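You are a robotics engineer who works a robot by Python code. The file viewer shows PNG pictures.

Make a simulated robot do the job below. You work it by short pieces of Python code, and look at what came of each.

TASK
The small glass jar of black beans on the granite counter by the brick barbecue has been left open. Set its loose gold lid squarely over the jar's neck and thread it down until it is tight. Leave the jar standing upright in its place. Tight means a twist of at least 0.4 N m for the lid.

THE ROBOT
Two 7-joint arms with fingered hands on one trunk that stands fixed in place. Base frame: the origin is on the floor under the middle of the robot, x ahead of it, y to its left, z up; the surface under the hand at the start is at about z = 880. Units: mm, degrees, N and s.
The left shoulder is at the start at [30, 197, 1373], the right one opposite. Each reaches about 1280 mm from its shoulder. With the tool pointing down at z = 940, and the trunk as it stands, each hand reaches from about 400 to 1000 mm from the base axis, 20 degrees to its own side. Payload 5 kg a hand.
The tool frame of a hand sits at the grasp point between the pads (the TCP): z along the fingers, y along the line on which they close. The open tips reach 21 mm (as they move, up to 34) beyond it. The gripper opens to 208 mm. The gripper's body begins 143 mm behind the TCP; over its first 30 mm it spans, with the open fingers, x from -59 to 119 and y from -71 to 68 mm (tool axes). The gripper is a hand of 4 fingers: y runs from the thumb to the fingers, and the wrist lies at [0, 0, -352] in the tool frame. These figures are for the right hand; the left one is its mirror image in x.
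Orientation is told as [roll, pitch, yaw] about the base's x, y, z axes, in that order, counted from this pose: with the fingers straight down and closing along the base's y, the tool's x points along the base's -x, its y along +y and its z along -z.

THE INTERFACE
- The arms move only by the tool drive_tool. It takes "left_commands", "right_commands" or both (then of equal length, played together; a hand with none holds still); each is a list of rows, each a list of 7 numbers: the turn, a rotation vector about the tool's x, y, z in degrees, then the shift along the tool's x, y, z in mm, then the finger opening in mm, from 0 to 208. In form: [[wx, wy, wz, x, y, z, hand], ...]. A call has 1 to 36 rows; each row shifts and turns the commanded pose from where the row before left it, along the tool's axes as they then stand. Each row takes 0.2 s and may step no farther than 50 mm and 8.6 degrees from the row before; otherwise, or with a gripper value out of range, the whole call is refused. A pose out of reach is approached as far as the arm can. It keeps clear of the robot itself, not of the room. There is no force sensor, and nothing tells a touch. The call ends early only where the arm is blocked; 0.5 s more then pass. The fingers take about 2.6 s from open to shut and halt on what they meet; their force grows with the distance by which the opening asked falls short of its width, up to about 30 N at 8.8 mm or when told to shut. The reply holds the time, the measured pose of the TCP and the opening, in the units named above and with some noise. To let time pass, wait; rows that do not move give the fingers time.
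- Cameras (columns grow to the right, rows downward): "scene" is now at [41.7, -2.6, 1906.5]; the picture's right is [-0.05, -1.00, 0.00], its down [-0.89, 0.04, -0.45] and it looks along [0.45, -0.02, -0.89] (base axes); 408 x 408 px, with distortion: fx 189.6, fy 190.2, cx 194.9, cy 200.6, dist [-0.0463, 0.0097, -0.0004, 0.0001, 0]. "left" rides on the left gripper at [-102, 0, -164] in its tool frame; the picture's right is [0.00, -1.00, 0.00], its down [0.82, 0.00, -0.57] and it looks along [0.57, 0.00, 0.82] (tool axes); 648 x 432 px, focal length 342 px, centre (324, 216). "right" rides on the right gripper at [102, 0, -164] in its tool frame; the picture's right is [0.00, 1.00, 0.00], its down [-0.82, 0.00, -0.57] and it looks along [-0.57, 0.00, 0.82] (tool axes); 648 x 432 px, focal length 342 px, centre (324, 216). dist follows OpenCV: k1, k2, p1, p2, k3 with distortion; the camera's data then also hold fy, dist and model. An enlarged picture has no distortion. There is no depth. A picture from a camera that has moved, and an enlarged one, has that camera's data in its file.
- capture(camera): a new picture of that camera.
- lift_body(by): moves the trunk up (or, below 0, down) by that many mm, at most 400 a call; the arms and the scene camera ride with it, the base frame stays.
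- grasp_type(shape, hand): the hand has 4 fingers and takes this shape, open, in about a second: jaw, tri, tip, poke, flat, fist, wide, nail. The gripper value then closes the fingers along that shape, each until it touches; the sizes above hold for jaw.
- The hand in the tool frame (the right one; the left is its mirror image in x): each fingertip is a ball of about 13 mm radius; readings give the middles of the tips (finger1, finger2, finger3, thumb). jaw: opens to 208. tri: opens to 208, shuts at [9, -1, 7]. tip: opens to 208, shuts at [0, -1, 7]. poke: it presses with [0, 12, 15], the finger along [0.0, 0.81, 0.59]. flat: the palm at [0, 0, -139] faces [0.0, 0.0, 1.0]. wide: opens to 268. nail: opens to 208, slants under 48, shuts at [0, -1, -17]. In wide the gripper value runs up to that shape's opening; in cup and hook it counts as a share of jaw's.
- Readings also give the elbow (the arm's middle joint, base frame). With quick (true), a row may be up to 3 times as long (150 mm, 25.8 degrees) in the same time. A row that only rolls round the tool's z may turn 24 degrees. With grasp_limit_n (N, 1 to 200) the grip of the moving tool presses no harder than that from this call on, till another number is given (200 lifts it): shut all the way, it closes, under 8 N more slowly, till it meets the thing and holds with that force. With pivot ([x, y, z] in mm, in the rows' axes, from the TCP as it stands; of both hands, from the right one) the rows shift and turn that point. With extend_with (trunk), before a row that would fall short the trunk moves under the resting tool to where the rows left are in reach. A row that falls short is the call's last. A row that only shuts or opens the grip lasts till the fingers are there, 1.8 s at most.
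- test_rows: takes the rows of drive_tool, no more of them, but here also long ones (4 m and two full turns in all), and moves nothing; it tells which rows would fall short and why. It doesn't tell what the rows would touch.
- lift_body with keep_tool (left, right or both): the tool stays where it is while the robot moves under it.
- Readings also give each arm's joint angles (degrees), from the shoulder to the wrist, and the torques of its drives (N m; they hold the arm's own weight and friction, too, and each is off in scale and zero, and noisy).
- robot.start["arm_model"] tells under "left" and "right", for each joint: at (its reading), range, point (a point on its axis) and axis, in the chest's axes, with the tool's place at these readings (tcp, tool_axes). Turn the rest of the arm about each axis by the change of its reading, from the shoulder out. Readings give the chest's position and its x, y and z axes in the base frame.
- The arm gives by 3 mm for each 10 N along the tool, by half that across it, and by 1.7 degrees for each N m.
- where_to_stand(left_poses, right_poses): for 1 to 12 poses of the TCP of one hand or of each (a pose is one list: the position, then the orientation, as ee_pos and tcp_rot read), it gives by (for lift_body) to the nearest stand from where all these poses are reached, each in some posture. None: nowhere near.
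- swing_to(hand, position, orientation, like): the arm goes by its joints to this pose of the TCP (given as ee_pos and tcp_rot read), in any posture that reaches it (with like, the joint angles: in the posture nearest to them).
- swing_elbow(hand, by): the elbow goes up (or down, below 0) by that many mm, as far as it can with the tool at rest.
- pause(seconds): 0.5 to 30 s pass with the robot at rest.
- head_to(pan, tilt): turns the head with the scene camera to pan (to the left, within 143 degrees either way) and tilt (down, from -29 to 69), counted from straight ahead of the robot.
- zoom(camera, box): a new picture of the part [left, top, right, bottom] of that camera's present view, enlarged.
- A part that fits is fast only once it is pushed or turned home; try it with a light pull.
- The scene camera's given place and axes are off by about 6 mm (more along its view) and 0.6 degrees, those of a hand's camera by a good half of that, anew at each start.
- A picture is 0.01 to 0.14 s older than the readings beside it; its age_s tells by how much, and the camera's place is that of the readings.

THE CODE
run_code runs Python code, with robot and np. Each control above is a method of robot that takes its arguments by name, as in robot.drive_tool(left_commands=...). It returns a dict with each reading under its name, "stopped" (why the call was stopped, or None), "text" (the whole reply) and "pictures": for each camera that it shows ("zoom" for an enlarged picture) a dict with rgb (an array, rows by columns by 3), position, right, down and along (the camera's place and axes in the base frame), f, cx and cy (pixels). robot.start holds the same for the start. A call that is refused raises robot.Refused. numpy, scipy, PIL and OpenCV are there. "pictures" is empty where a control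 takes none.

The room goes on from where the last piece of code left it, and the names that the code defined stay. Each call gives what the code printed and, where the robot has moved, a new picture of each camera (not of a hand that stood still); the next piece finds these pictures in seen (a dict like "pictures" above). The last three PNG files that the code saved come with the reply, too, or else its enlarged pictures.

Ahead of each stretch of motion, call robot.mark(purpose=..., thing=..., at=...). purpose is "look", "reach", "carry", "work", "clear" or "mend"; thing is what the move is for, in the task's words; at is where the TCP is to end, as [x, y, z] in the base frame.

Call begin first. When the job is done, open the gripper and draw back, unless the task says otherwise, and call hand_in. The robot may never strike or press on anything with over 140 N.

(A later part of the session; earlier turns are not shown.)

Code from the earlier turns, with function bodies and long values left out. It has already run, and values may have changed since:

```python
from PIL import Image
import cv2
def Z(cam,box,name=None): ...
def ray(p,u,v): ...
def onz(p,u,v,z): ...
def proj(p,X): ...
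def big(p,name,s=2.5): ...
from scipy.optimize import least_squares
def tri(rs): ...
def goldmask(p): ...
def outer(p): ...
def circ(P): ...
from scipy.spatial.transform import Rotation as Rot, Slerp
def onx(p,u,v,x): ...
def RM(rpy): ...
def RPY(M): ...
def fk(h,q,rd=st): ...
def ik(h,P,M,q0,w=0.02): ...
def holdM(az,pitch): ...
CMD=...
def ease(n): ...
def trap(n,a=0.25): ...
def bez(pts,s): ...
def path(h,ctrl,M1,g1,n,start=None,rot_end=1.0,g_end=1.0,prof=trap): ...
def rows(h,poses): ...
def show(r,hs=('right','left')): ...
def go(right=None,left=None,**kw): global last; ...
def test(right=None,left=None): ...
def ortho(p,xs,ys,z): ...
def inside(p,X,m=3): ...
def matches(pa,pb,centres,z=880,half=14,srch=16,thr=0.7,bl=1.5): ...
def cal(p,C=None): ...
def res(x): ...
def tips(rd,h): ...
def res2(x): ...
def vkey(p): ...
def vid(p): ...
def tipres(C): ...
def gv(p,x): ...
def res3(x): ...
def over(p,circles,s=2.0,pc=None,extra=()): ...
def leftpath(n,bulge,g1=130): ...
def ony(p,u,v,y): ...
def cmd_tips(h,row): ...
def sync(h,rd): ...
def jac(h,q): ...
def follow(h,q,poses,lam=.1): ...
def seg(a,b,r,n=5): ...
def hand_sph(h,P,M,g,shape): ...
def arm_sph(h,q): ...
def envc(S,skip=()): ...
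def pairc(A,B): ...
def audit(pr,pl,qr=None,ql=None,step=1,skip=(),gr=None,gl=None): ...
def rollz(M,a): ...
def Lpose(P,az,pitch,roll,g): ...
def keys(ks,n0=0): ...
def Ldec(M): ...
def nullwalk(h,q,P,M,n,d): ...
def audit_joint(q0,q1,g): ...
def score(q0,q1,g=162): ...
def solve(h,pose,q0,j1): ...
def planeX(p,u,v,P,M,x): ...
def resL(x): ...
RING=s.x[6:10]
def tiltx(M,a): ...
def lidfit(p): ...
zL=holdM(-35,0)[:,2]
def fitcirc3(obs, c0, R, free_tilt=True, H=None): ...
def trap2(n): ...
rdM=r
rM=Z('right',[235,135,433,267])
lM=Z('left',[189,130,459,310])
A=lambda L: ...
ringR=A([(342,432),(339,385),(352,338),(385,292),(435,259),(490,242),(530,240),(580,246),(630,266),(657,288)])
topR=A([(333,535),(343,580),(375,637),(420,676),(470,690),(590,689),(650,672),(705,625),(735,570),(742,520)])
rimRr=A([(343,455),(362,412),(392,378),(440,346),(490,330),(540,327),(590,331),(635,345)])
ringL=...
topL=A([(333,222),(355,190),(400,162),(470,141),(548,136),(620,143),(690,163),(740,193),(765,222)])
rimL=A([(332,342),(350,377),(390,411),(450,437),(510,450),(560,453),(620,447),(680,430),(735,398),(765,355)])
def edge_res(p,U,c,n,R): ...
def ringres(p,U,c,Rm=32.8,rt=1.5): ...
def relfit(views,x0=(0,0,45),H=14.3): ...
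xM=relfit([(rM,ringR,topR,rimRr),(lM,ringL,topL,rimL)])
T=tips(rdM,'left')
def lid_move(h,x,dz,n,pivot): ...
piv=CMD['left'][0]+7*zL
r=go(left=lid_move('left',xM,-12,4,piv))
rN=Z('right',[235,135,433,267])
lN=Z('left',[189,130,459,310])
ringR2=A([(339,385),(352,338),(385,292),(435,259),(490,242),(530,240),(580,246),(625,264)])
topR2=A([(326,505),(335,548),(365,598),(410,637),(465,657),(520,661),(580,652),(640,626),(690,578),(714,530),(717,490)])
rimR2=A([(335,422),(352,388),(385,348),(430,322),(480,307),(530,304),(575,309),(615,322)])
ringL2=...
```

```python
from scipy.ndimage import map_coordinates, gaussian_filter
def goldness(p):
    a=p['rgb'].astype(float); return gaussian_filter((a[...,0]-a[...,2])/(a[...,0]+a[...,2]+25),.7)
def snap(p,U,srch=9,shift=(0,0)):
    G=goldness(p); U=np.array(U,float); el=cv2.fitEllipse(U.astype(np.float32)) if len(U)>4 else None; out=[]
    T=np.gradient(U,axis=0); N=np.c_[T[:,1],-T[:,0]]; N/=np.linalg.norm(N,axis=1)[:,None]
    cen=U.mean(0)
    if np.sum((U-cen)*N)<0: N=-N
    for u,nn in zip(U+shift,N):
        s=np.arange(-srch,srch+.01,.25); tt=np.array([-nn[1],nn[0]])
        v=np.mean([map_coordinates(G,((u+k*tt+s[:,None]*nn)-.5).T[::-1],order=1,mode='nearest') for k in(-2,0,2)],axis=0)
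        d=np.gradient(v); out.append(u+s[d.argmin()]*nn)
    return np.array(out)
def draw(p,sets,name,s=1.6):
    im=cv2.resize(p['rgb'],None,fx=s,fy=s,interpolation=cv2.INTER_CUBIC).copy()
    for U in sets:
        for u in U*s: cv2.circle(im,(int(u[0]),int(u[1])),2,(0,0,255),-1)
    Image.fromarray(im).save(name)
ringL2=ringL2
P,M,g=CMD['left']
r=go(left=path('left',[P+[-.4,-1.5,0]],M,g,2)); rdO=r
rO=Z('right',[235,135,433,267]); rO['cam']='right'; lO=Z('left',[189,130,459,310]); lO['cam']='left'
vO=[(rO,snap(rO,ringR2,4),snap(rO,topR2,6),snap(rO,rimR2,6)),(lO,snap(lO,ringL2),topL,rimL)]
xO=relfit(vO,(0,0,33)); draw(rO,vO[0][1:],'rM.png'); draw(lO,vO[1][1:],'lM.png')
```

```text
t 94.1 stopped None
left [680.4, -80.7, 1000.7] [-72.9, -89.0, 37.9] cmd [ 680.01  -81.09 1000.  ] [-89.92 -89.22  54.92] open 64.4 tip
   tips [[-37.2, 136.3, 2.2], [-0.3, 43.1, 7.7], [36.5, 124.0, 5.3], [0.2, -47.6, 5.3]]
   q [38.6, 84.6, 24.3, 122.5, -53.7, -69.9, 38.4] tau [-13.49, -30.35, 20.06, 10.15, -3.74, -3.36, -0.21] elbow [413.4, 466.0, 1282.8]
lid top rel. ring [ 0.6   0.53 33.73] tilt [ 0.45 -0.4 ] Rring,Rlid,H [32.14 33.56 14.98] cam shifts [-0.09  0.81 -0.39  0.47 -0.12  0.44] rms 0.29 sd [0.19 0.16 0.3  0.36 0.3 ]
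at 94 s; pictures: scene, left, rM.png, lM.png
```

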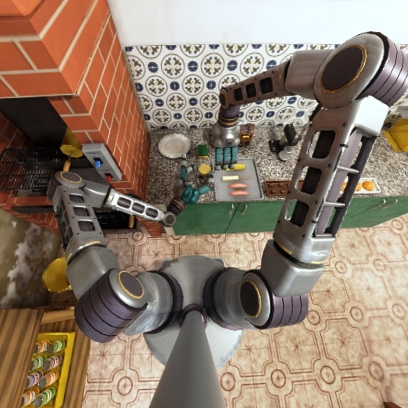

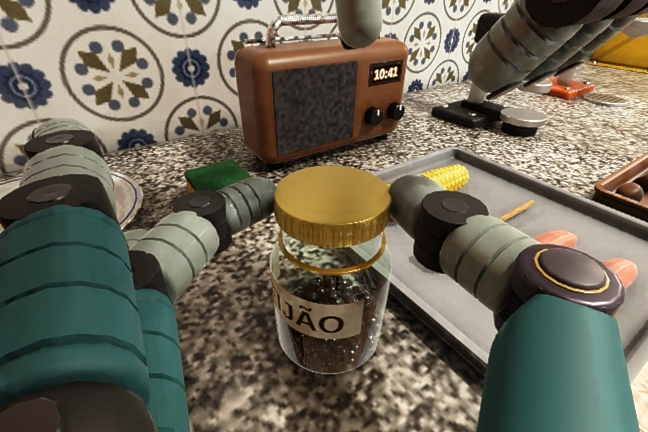

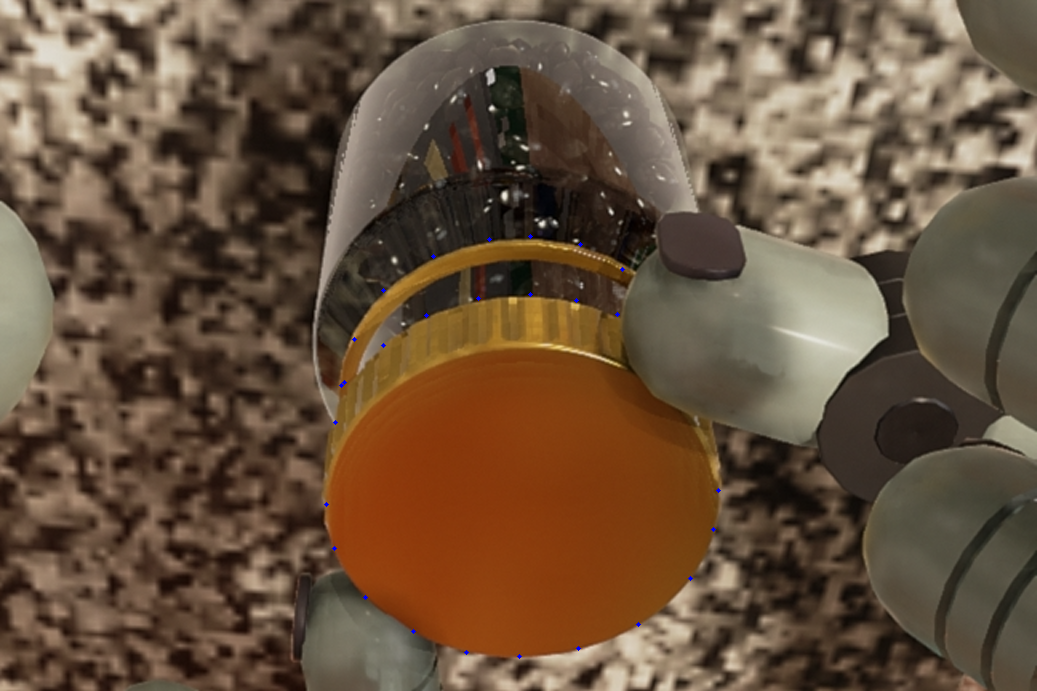

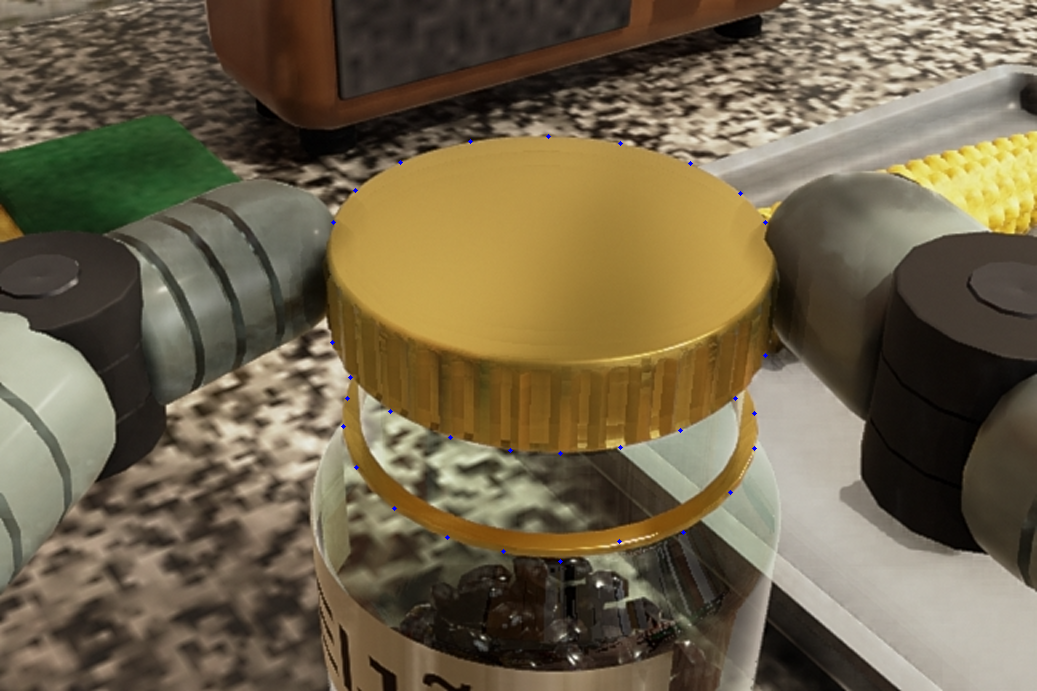

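```python
P,M,g=CMD['left']
r=go(left=path('left',[P+[-.4,-.3,-8]],M,g,5)); rdP=r
rP=Z('right',[235,135,433,267]); rP['cam']='right'; lP=Z('left',[189,130,459,310]); lP['cam']='left'
big(rP,'rM.png',1.6); big(lP,'lM.png',1.6)
```

```text
t 95.5 stopped None
left [679.0, -82.9, 992.5] [-75.0, -89.0, 40.0] cmd [679.61 -81.39 992.  ] [-89.92 -89.22  54.92] open 64.4 tip
   tips [[-37.2, 136.3, 2.2], [-0.3, 43.1, 7.7], [36.5, 124.0, 5.3], [0.2, -47.6, 5.3]]
   q [38.6, 85.5, 23.9, 121.6, -54.2, -70.0, 38.6] tau [-13.42, -30.65, 20.85, 9.87, -3.86, -3.15, -0.16] elbow [416.3, 467.3, 1273.9]
at 95 s; pictures: scene, left, rM.png, lM.png
```

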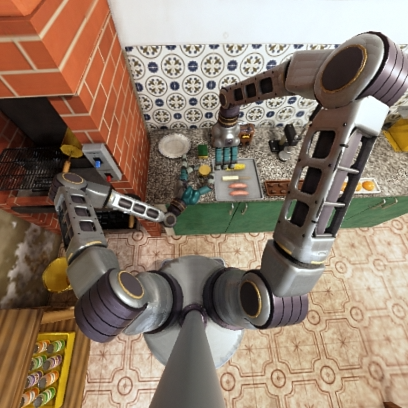

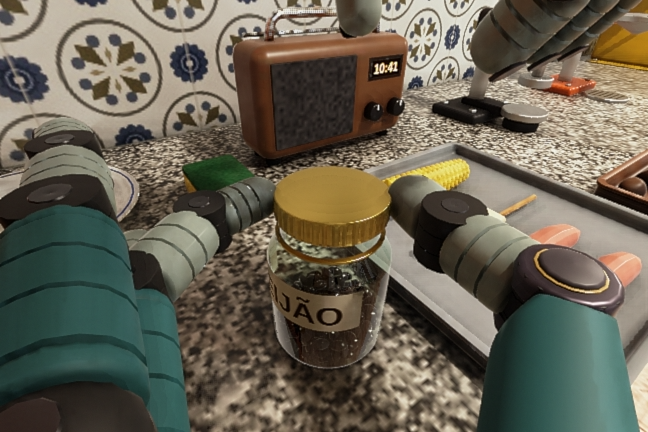

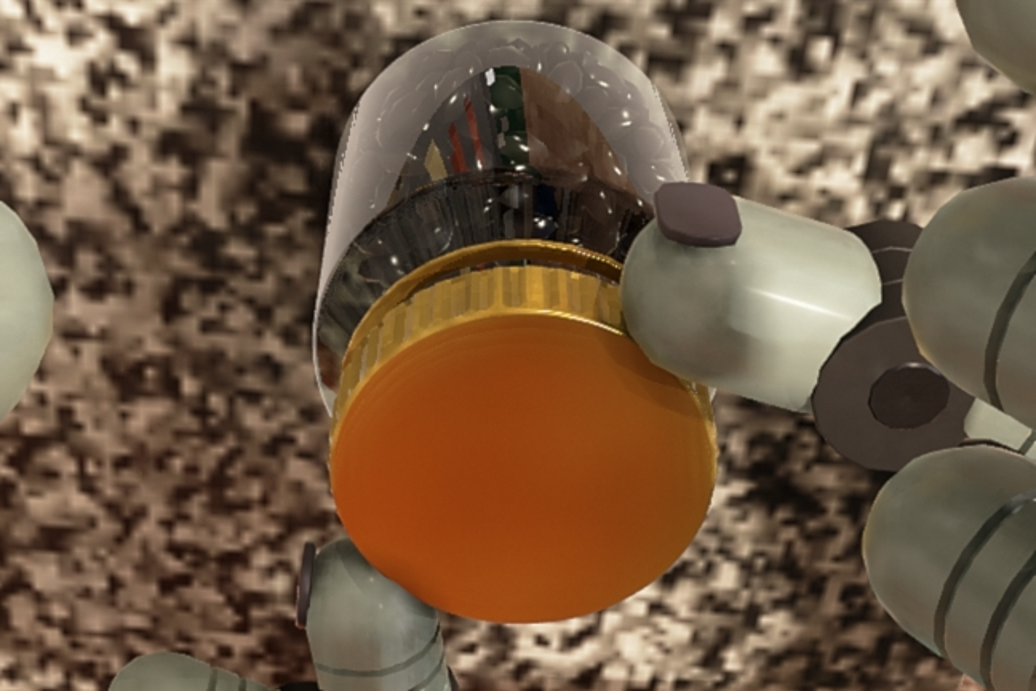

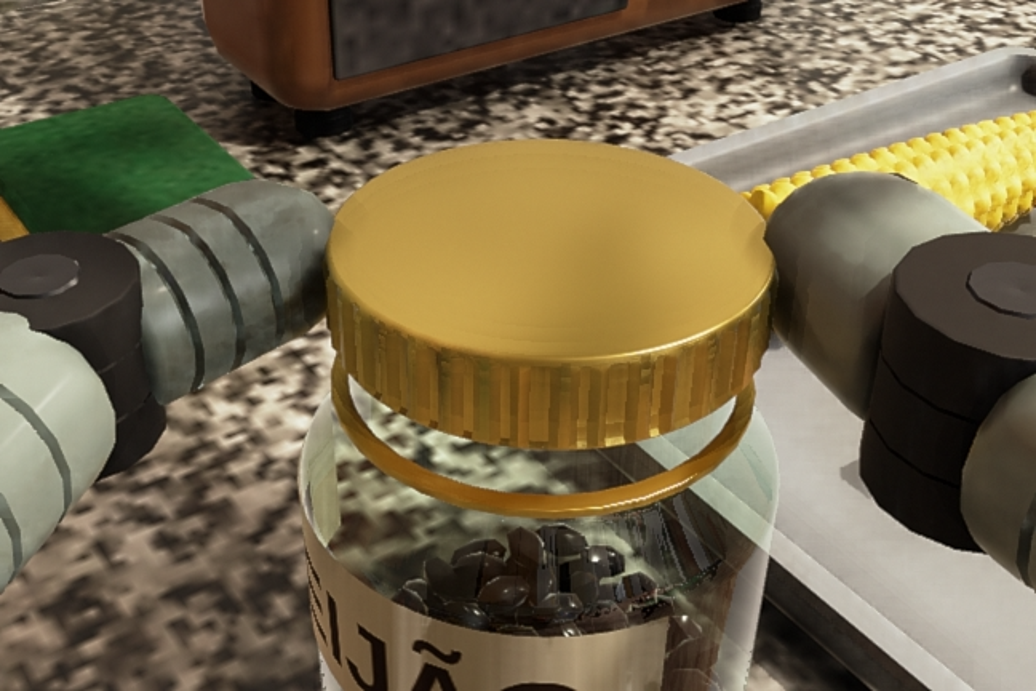

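```python
ringR3=A([(358,330),(385,292),(435,259),(490,242),(530,240),(580,246),(618,261)])
topR3=A([(331,470),(340,513),(368,561),(412,600),(465,619),(520,623),(580,616),(640,591),(688,545),(712,497),(717,460)])
rimR3=A([(340,385),(356,348),(388,309),(430,283),(480,269),(530,265),(575,271),(615,283)])
ringL3=A([(331,385),(338,418),(362,452),(400,482),(450,504),(500,515),(550,519),(610,513),(670,495),(720,464),(748,425),(757,390)])
topL3=A([(333,223),(355,193),(400,165),(470,144),(548,139),(620,146),(690,166),(740,195),(765,223)])
rimL3=A([(332,342),(350,375),(390,408),(450,434),(510,447),(560,450),(620,444),(680,427),(735,396),(765,354)])
xP=relfit([(rP,ringR3,topR3,rimR3),(lP,ringL3,topL3,rimL3)],(0,0,25))
```

```text
lid top rel. ring [ 0.67 -1.13 25.3 ] tilt [ 0.94 -0.84] Rring,Rlid,H [32.48 33.6  14.85] cam shifts [ 0.22  0.91 -1.45 -1.02 -0.66  1.  ] rms 0.17 sd [0.2  0.16 0.31 0.36 0.31]
at 95 s; pictures: none, as the robot has not moved
```

```python
P,M,g=CMD['left']
r=go(left=path('left',[P+[-.5,.7,-2.5]],M,g,3)); rdQ=r
rQ=Z('right',[235,135,433,267]); rQ['cam']='right'; lQ=Z('left',[189,130,459,310]); lQ['cam']='left'
big(rQ,'rM.png',1.6); big(lQ,'lM.png',1.6)
```

```text
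t 96.1 stopped None
left [678.8, -80.9, 989.6] [-73.0, -89.1, 37.8] cmd [679.11 -80.69 989.5 ] [-89.92 -89.22  54.92] open 64.4 tip
   tips [[-37.2, 136.3, 2.2], [-0.3, 43.1, 7.7], [36.5, 124.0, 5.3], [0.2, -47.6, 5.3]]
   q [38.7, 85.5, 23.7, 121.6, -54.5, -70.0, 38.7] tau [-13.03, -30.15, 20.2, 10.13, -3.81, -3.43, -0.13] elbow [415.8, 464.0, 1271.2]
at 96 s; pictures: scene, rM.png, lM.png
```

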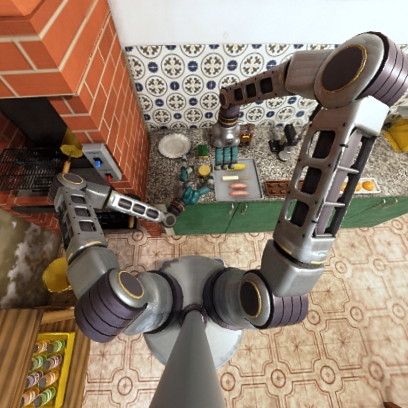

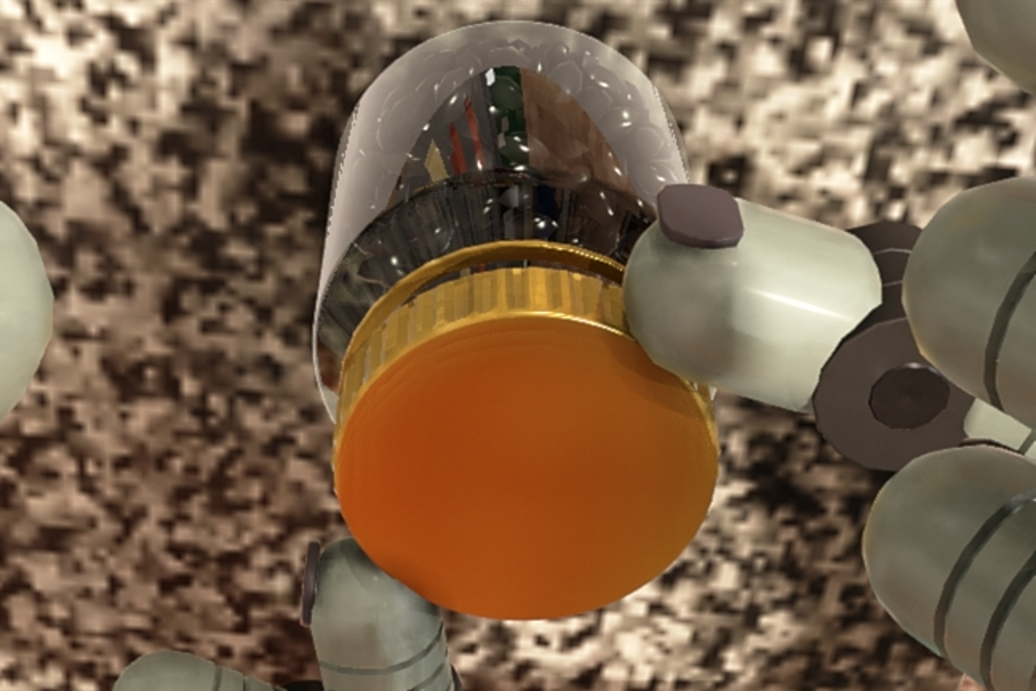

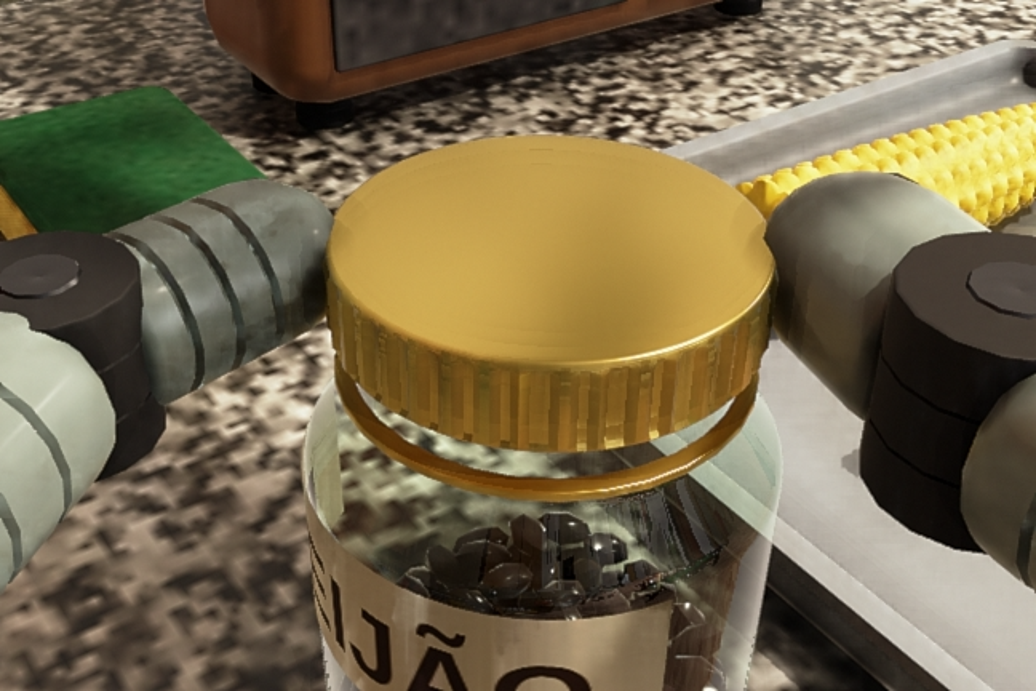

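```python
P,M,g=CMD['left']
MH=holdM(-35,15); HC=np.array([684.6,-85.1,939.]); PH=HC-7*MH[:,2]+MH@np.array([0,1.0,0])
op=[[P,M,78],[P,M,92],[P+[0,0,-1],M,102]]
dn=path('left',[PH],MH,102,8,start=op[-1]); dn[-1][2]=94; dn[-2][2]=98
pL=op+dn
YAW0=106
ABOVE=[np.array([684.6,-85.1,1040.]),RM([0,0,YAW0]),90.]
pR=[list(CMD['right'])]*4+path('right',[(688,-95,1080),ABOVE[0]],ABOVE[1],90,7)
qr1,ql1=audit(pR,pL); t=test(right=pR,left=pL)
HLs=np.r_[hand_sph('left',PH,MH,79,'tip'),arm_sph('left',ql1)]
print([(y,pairc(hand_sph('right',np.array([684.6,-85.1,992.5]),RM([0,0,y]),66,'jaw'),HLs),pairc(hand_sph('right',np.array([684.6,-85.1,992.5]),RM([0,0,y]),84,'jaw'),HLs)) for y in range(106,-250,-20)])
```

```text
1 L [679 -81 990] [ 39  86  24 121 -55 -70  39] ('neck', 4) ('switch', 53) | R [ 700 -170 1085] j7 -159 ('neck', 81) | hands 59 arms 264
2 L [679 -81 990] [ 39  86  24 121 -55 -70  39] ('neck', 11) ('switch', 53) | R [ 700 -170 1085] j7 -159 ('neck', 81) | hands 59 arms 264
3 L [679 -81 989] [ 39  86  24 120 -55 -70  39] ('neck', 16) ('switch', 53) | R [ 700 -170 1085] j7 -159 ('neck', 81) | hands 60 arms 264
4 L [679 -81 987] [ 38  86  24 121 -54 -69  39] ('neck', 16) ('switch', 52) | R [ 700 -170 1085] j7 -159 ('neck', 81) | hands 62 arms 264
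5 L [679 -81 981] [ 38  85  24 121 -52 -68  39] ('neck', 16) ('switch', 50) | R [ 699 -164 1085] j7 -159 ('neck', 79) | hands 67 arms 264
6 L [679 -81 973] [ 38  84  24 122 -49 -67  38] ('jar', 15) ('switch', 47) | R [ 696 -148 1083] j7 -159 ('neck', 75) | hands 73 arms 264
7 L [679 -81 965] [ 37  83  24 122 -46 -66  37] ('jar', 11) ('switch', 44) | R [ 693 -129 1078] j7 -159 ('neck', 70) | hands 75 arms 251
8 L [679 -80 957] [ 36  83  24 123 -43 -65  36] ('jar', 10) ('switch', 39) | R [ 690 -111 1071] j7 -159 ('neck', 63) | hands 64 arms 233
9 L [680 -80 949] [ 35  82  24 123 -40 -64  36] ('jar', 10) ('switch', 35) | R [ 687  -96 1059] j7 -159 ('neck', 52) | hands 46 arms 215
10 L [680 -80 943] [ 35  81  24 124 -38 -63  35] ('jar', 8) ('switch', 32) | R [ 685  -87 1045] j7 -159 ('neck', 39) | hands 35 arms 201
11 L [680 -80 941] [ 34  81  24 124 -37 -63  35] ('jar', 6) ('switch', 30) | R [ 685  -85 1040] j7 -159 ('neck', 34) | hands 32 arms 198
right_commands max turn 2.08108108108108 max step 19.658692483113064
left_commands max turn 2.5031963576028122 max step 7.948680991657985
every row is in reach
left fingertips at the last pose, as now bent (base frame): [[767.0, 24.0, 976.0], [711.0, -50.0, 939.0], [748.0, 23.0, 904.0], [657.0, -122.0, 940.0]]
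right fingertips at the last pose, as now bent (base frame): [[637.0, -137.0, 1032.0], [627.0, -102.0, 1032.0], [617.0, -66.0, 1032.0], [745.0, -68.0, 1035.0]]
[(106, 17, 14), (86, 14, 11), (66, 16, 12), (46, 19, 15), (26, 13, 10), (6, 18, 16), (-14, 21, 18), (-34, 18, 17), (-54, 16, 13), (-74, 18, 18), (-94, 24, 28), (-114, 13, 9), (-134, 11, 7), (-154, 23, 21), (-174, 18, 20), (-194, 14, 13), (-214, 17, 12), (-234, 18, 15)]
at 96 s; pictures: scene
```

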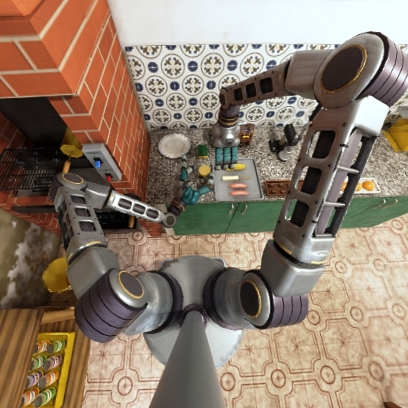

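```python
HC=np.array([684.6,-85.1,937.]); PH=HC-7*MH[:,2]+MH@np.array([0,1.0,0])
dn=path('left',[PH],MH,102,8,start=op[-1]); dn[-1][2]=94; dn[-2][2]=98
pL=op+dn
robot.mark(purpose='reach',thing='glass jar of black beans',at=[float(v) for v in PH.round()])
r=go(right=pR,left=pL); rdS=r
rS=Z('right',[216,70,432,214]); rS['cam']='right'; lS=Z('left',[162,0,486,216]); lS['cam']='left'
big(rS,'rM.png',1.6); big(lS,'lM.png',1.6); print(tips(r,'left'))
```

```text
t 100.1 stopped None
right [685.3, -84.9, 1041.1] [0.1, 0.0, 105.9] cmd [ 684.6  -85.1 1040. ] [  0.   0. 106.] open 90.2 jaw
   tips [[36.7, 58.6, 7.0], [0.6, 57.6, 8.2], [-36.7, 57.9, 8.2], [0.8, -60.7, 5.9]]
   q [-4.9, 44.2, 6.8, 99.6, -35.4, 45.7, -158.9] tau [-17.15, -47.67, 10.06, -13.47, -0.21, 0.88, -0.04] elbow [392.0, -270.6, 1681.1]
left [679.6, -80.4, 938.0] [-0.5, -75.0, -34.4] cmd [679.63 -80.4  938.81] [  0. -75. -35.] open 94.6 tip
   tips [[-37.3, 163.3, -18.0], [0.1, 60.3, 7.6], [37.1, 163.8, -20.6], [-0.5, -62.7, 5.9]]
   q [34.6, 81.0, 24.1, 124.4, -36.8, -63.3, 34.2] tau [-13.92, -32.78, 20.12, 8.37, -3.66, -2.91, -0.2] elbow [431.1, 451.6, 1318.6]
[[ 766.7    58.06  978.32]
 [ 720.08  -35.12  935.8 ]
 [ 749.04   70.78  907.13]
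 [ 648.52 -135.17  937.1 ]]
at 100 s; pictures: scene, right, left, rM.png, lM.png
```

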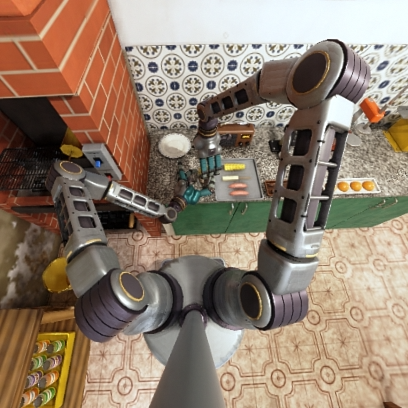

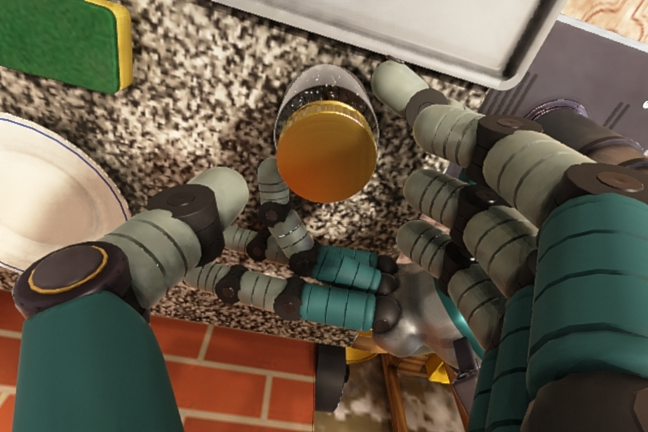

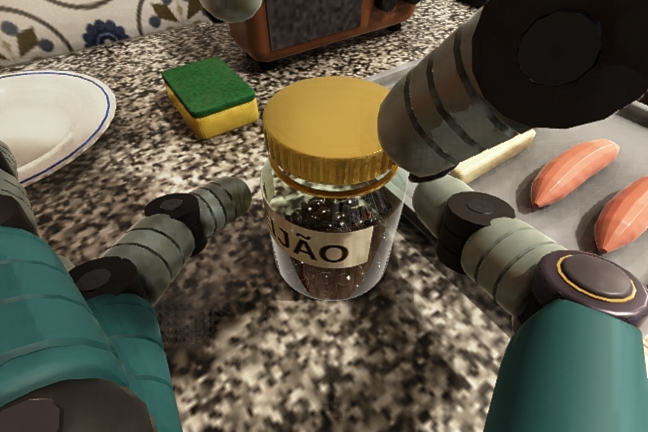

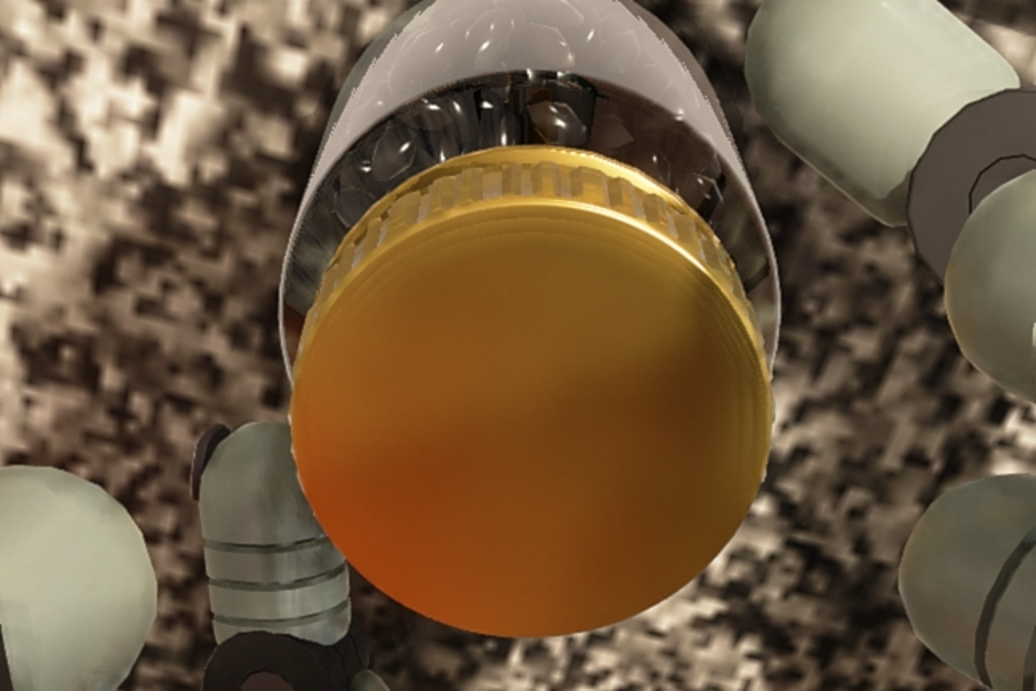

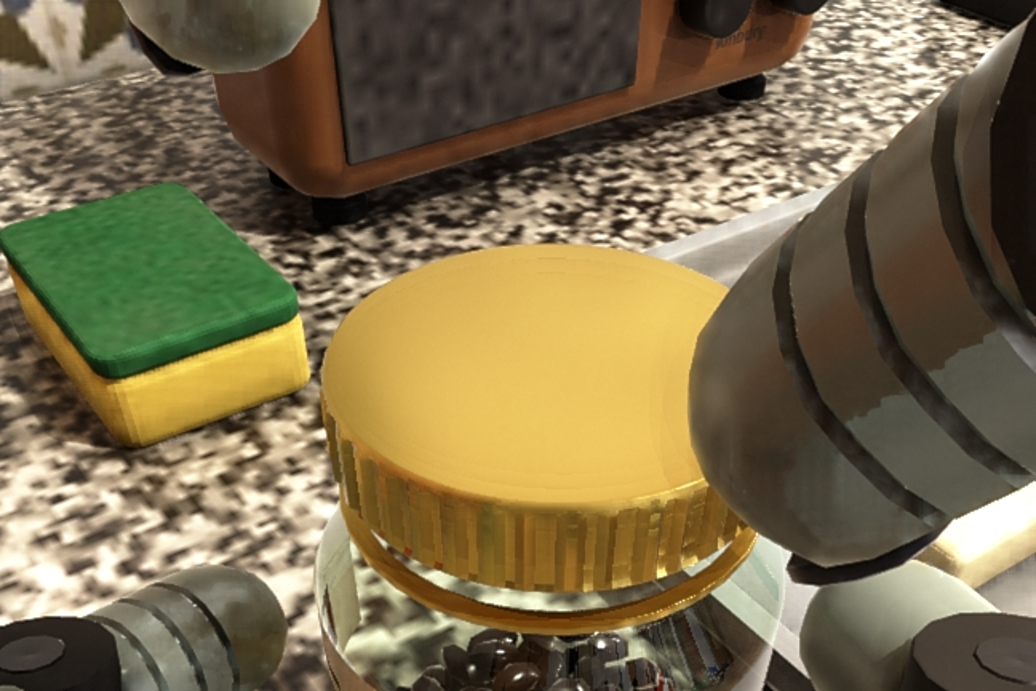

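```python
robot.mark(purpose='work',thing='glass jar of black beans',at=[float(v) for v in PH.round()])
r=go(left=[[PH,MH,85],[PH,MH,66]],grasp_limit_n=25)
r=robot.pause(seconds=0.6); show(r); last=r; rdT=r
rT=Z('right',[216,70,432,214]); rT['cam']='right'; lT=Z('left',[189,60,459,240]); lT['cam']='left'
big(rT,'rM.png',1.6); big(lT,'lM.png',1.6); print(tips(r,'left'))
```

```text
t 101.6 stopped None
left [679.6, -80.5, 938.1] [-0.5, -75.0, -34.4] cmd [679.63 -80.4  938.81] [ -0. -75. -35.] open 72.2 tip
   tips [[-37.2, 148.9, -8.3], [0.4, 46.1, 7.7], [36.6, 149.2, -8.1], [-0.2, -50.9, 5.1]]
   q [34.6, 81.0, 24.1, 124.4, -36.8, -63.3, 34.2] tau [-13.35, -32.1, 20.41, 8.86, -3.64, -3.1, -0.28] elbow [431.1, 451.6, 1318.6]
t 102.2 stopped None
right [685.5, -84.7, 1041.2] [0.0, 0.1, 105.9] cmd [ 684.6  -85.1 1040. ] [  0.   0. 106.] open 90.2 jaw
   tips [[36.7, 58.6, 7.0], [0.6, 57.6, 8.2], [-36.7, 57.9, 8.2], [0.8, -60.7, 5.9]]
   q [-5.0, 44.1, 6.7, 99.8, -35.5, 45.5, -158.7] tau [-16.87, -47.35, 9.98, -13.55, -0.38, 0.73, 0.03] elbow [392.0, -270.6, 1681.1]
left [679.5, -80.6, 938.1] [-0.5, -75.0, -34.4] cmd [679.63 -80.4  938.81] [ -0. -75. -35.] open 72.3 tip
   tips [[-37.8, 130.3, 3.9], [0.0, 48.1, 8.4], [37.0, 129.9, 3.9], [-0.2, -50.9, 5.1]]
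   q [34.6, 81.0, 24.1, 124.4, -36.7, -63.3, 34.2] tau [-13.14, -32.39, 20.06, 8.28, -3.65, -2.92, -0.13] elbow [431.1, 451.6, 1318.6]
[[ 765.18   18.6   973.31]
 [ 713.66  -45.79  935.82]
 [ 748.98   29.21  901.06]
 [ 654.47 -125.2   937.09]]
at 102 s; pictures: scene, left, rM.png, lM.png
```

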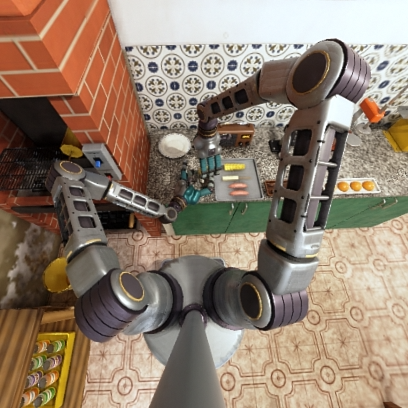

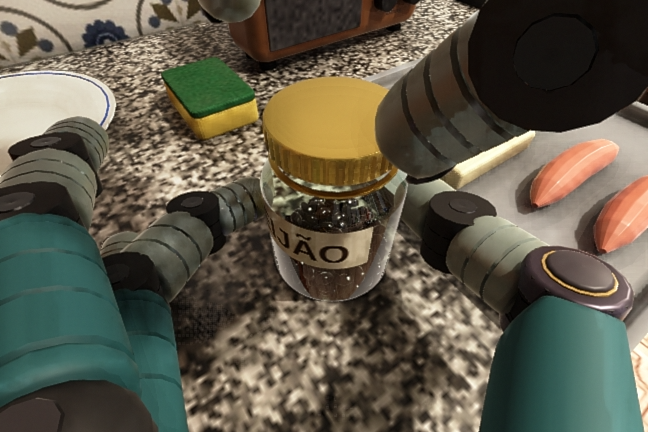

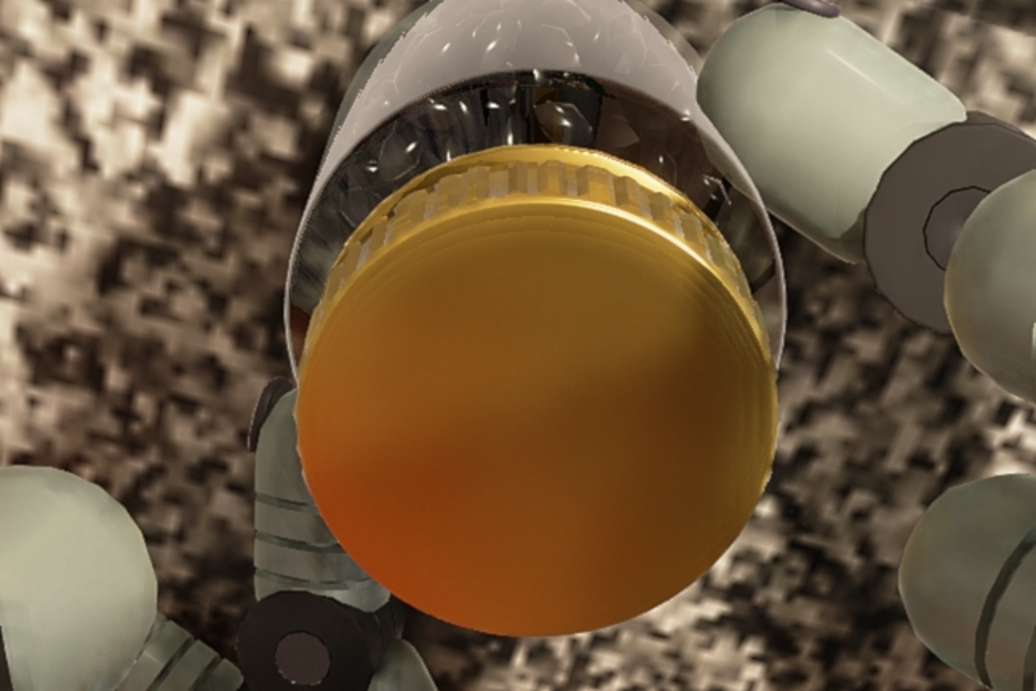

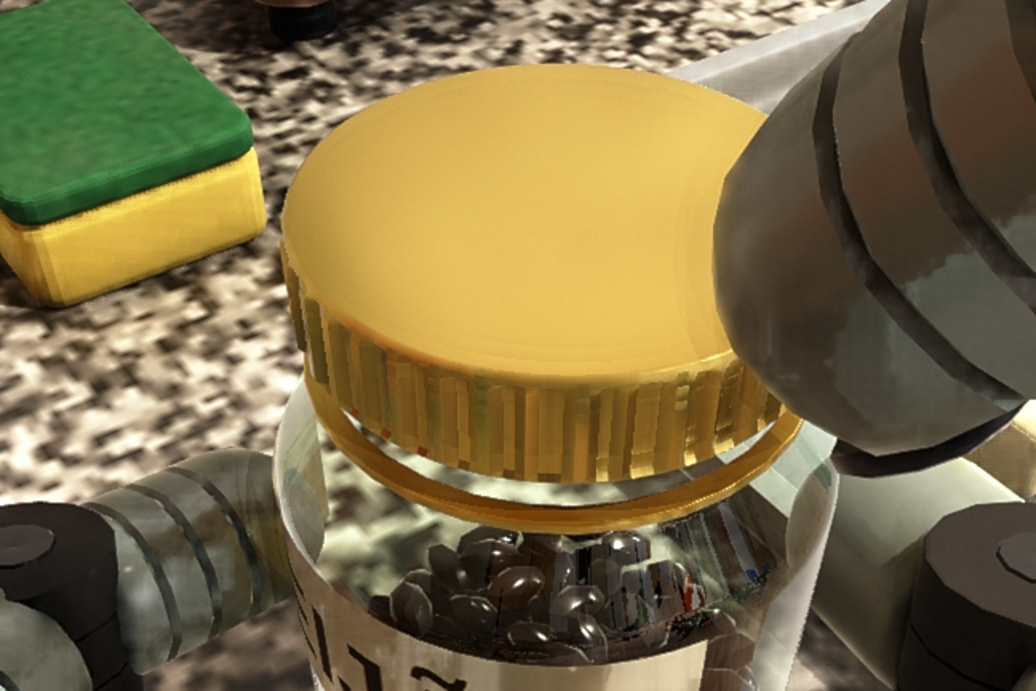

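```python
topT=A([(298,420),(307,485),(345,552),(410,606),(475,630),(540,636),(610,626),(680,594),(740,540),(772,470),(777,410)])
rimT=A([(330,280),(365,228),(420,187),(480,167),(540,162),(600,170),(660,196),(715,243)])
ringT=A([(400,186),(450,160),(500,147),(545,143),(595,149),(645,168),(685,195)])
topLT=A([(283,215),(300,170),(345,125),(410,91),(480,71),(560,64),(640,71),(710,91),(760,113)])
rimLT=A([(310,365),(345,410),(400,448),(470,474),(550,483),(620,479),(690,463),(750,437),(778,415)])
ringLT=A([(309,395),(325,437),(360,474),(410,504),(480,526),(560,534),(640,528),(710,507),(765,473),(800,428)])
xT=relfit([(rT,ringT,topT,rimT),(lT,ringLT,topLT,rimLT)],(0,0,22))
print('ring by right cam',RING[:3]-xT[8:11],'by left cam',RING[:3]-xT[11:14])
for z in (993,995,997): print(z,np.array(circ(np.array([onz(cal(rT),*u,z) for u in topT]))))
```

```text
lid top rel. ring [ 0.11 -0.02 22.3 ] tilt [0.01 0.6 ] Rring,Rlid,H [32.55 33.54 14.41] cam shifts [ 0.28  1.47 -1.29  1.77  1.6   1.6 ] rms 0.18 sd [0.23 0.17 0.44 0.46 0.38]
ring by right cam [684.37 -86.58 974.44] by left cam [682.89 -86.71 971.55]
993 [683.93 -85.34  34.07   0.21]
995 [684.21 -86.25  33.75   0.21]
997 [684.48 -87.16  33.43   0.21]
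at 102 s; pictures: none, as the robot has not moved
```

```python
AX=np.array([683.5,-86.2])
def Rpose(yaw,z,g):
    M=RM([0,0,yaw]); return [np.r_[AX,z]+1.2*M[:,1],M,g]
G0=Rpose(YAW0,994.5,78)
robot.mark(purpose='reach',thing='gold lid',at=[float(v) for v in G0[0].round()])
r=go(right=path('right',[G0[0]+[0,0,25],G0[0]],G0[1],78,6,g_end=1.0))
r=go(right=[Rpose(YAW0,994.5,0)]*4,grasp_limit_n=14); show(r,['left']); rdU=r
rU=Z('right',[200,90,470,270]); rU['cam']='right'; lU=Z('left',[189,60,459,240]); lU['cam']='left'
big(rU,'rM.png',1.6); big(lU,'lM.png',1.6); print(tips(r,'right'))
```

```text
t 103.9 stopped None
right [682.5, -86.5, 994.2] [0.0, 0.1, 105.9] cmd [682.35 -86.53 994.5 ] [  0.   0. 106.] open 79.3 jaw
   tips [[37.9, 53.0, 9.6], [0.4, 52.9, 8.9], [-38.0, 53.0, 9.0], [-0.5, -54.8, 4.7]]
   q [-5.2, 47.4, 4.4, 100.4, -36.8, 41.1, -157.7] tau [-17.01, -47.38, 9.04, -12.7, -0.45, 0.63, 0.07] elbow [411.4, -262.6, 1658.5]
t 105.8 stopped None
right [682.3, -86.5, 993.9] [0.0, 0.1, 105.9] cmd [682.35 -86.53 994.5 ] [  0.   0. 106.] open 52.3 jaw
   tips [[37.1, 24.6, 9.1], [-0.3, 42.9, 8.5], [-36.4, 22.4, 9.2], [0.0, -52.4, 6.4]]
   q [-5.2, 47.5, 4.4, 100.4, -36.8, 41.1, -157.7] tau [-17.52, -48.64, 9.16, -12.86, -0.52, 0.33, 0.05] elbow [411.4, -262.6, 1658.5]
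t 105.8 stopped None
left [679.7, -80.4, 938.1] [-0.5, -75.0, -34.3] cmd [679.63 -80.4  938.81] [ -0. -75. -35.] open 72.3 tip
   tips [[-36.6, 125.3, 6.2], [0.0, 48.1, 8.4], [36.7, 124.4, 5.9], [-0.2, -50.9, 5.1]]
   q [34.6, 80.9, 24.2, 124.4, -36.7, -63.3, 34.2] tau [-13.52, -31.64, 20.15, 8.23, -3.61, -2.84, -0.16] elbow [431.1, 451.6, 1318.6]
[[ 668.81 -128.94  984.86]
 [ 640.96  -97.98  985.4 ]
 [ 650.79  -57.64  984.64]
 [ 732.7   -72.16  987.5 ]]
at 106 s; pictures: scene, right, rM.png, lM.png
```

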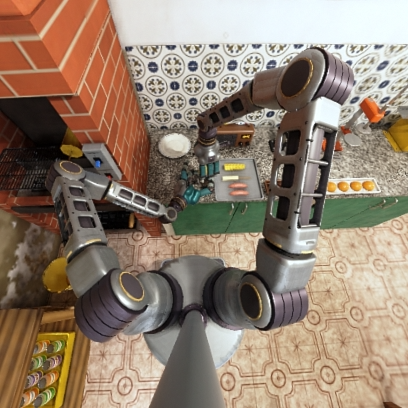

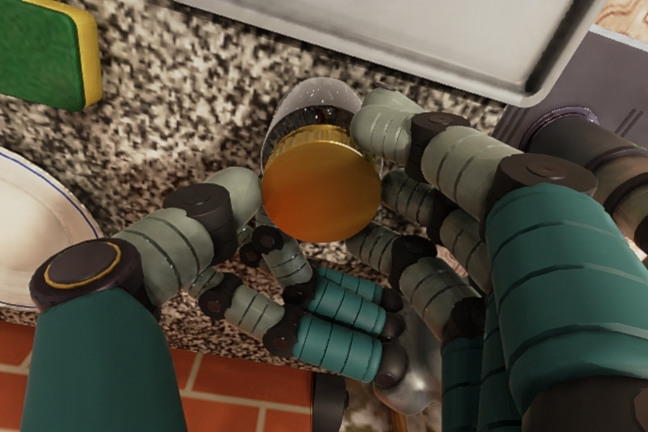

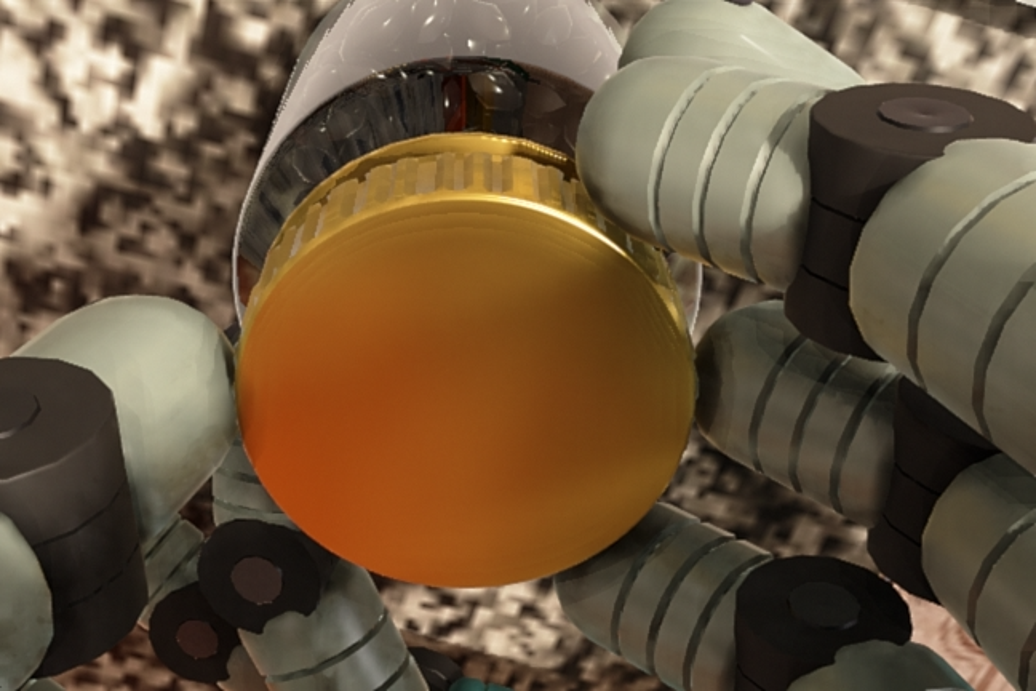

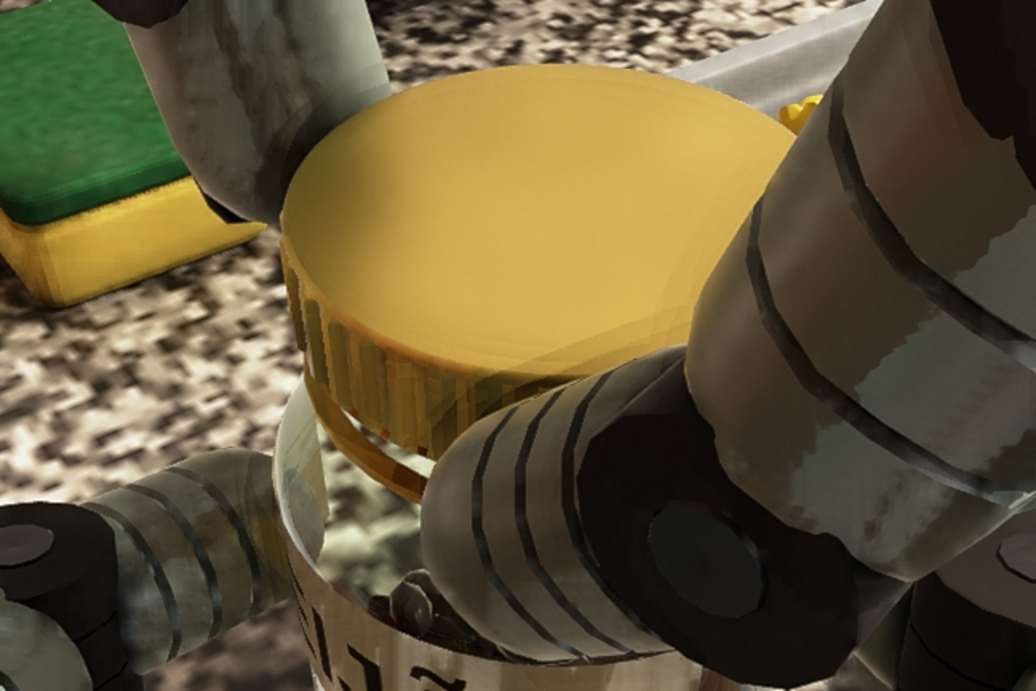

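```python
topU=A([(238,380),(246,438),(285,508),(345,558),(410,582),(470,587),(540,577),(610,547),(665,495),(692,435),(697,375)])
PU,MU=np.array(rdU['right_ee_pos']),RM(rdU['right_tcp_rot'])
for z in (993,995,997):
    c=np.array(circ(np.array([onz(cal(rU),*u,z) for u in topU]))); print(z,c,MU.T@(np.r_[c[:2],z]-PU))
F=np.array(rdU['right_fingertips'])
s=least_squares(lambda x:np.r_[np.hypot(F[:,0]-x[0],F[:,1]-x[1])-x[2]-np.array([0,0,0,1.])],[0,0,46]); print('tips circle',s.x,s.fun)
print(rU['position'],rT['position'],rdU['chest position'],rdT['chest position'])
```

```text
993 [683.02 -84.93  34.09   0.15] [-1.32 -1.12  0.9 ]
995 [683.33 -86.11  33.68   0.15] [-0.1 -1.1 -1.1]
997 [683.64 -87.28  33.27   0.15] [ 1.13 -1.07 -3.1 ]
tips circle [ 1.18 -4.53 46.7 ] [-0.46  0.75 -0.47  0.18]
[ 708.7 -184.6 1158.1] [ 713.  -183.1 1203.9] [6.5, -1.2, 1371.1] [6.5, -1.2, 1371.5]
at 106 s; pictures: none, as the robot has not moved
```

```python
Pc,Mc,_=CMD['right']; OFF=np.array([0,-1.6,0]); AXc=Pc+Mc@OFF
def Tpose(a,dz,g=0):
    M=RM([0,0,YAW0-a]); return [AXc+[0,0,-dz]-M@OFF,M,g]
s_=trap(31,.11); pT=[Tpose(230*s,2*s) for s in s_]
t=test(right=pT)
qs=follow('right',last['right_joint angles'],pT[::3]+[pT[-1]]); print(qs[-1],fk('right',qs[-1])[2][3])
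if 'every row is in reach' in t['text']:
    robot.mark(purpose='work',thing='gold lid',at=[float(v) for v in pT[-1][0].round()])
    r=go(right=pT); show(r,['left']); rdV=r; print([l for l in r['text'].split('\n') if 'allow' in l])
    rV=Z('right',[200,90,470,270]); rV['cam']='right'; lV=Z('left',[189,60,459,240]); lV['cam']='left'
    big(rV,'rM.png',1.6); big(lV,'lM.png',1.6); lVw=robot.capture(camera='left')['pictures']['left']; Image.fromarray(lVw['rgb']).save('lw.png')
```

```text
right_commands max turn 8.321485411140612 max step 0.24319035884299112
every row is in reach
right fingertips at the last pose, as now bent (base frame): [[726.0, -70.0, 983.0], [721.0, -111.0, 983.0], [683.0, -131.0, 983.0], [642.0, -58.0, 986.0]]
[-41.01  60.89 -47.83  98.65  32.93  40.55  18.16] [ 376.16  -23.73 1656.68]
t 112.5 stopped None
right [685.7, -88.1, 992.6] [0.1, -0.2, -124.1] cmd [685.21 -86.98 992.5 ] [   0.    0. -124.] open 49.5 jaw
   tips [[36.7, 24.3, 9.1], [-0.6, 41.7, 7.7], [-37.2, 17.5, 10.3], [0.0, -50.5, 5.3]]
   q [-41.4, 60.1, -47.8, 99.6, 32.4, 40.0, 18.6] tau [-18.03, -46.02, -7.35, -12.22, -0.15, 1.41, 0.07] elbow [371.5, -24.0, 1662.4]
t 112.5 stopped None
left [679.0, -79.4, 938.5] [-0.7, -75.1, -34.4] cmd [679.63 -80.4  938.81] [ -0. -75. -35.] open 72.3 tip
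   tips [[-36.6, 125.3, 6.2], [0.0, 48.1, 8.4], [36.7, 124.4, 5.9], [-0.2, -50.9, 5.1]]
   q [34.7, 80.8, 24.1, 124.5, -37.0, -63.0, 34.4] tau [-13.84, -32.15, 19.88, 7.34, -3.03, -2.73, -0.21] elbow [434.5, 450.7, 1321.6]
["right joints allow a turn about the tool's z of: [180.0, -260.0]"]
at 112 s; pictures: scene, right, rM.png, lM.png, lw.png
```

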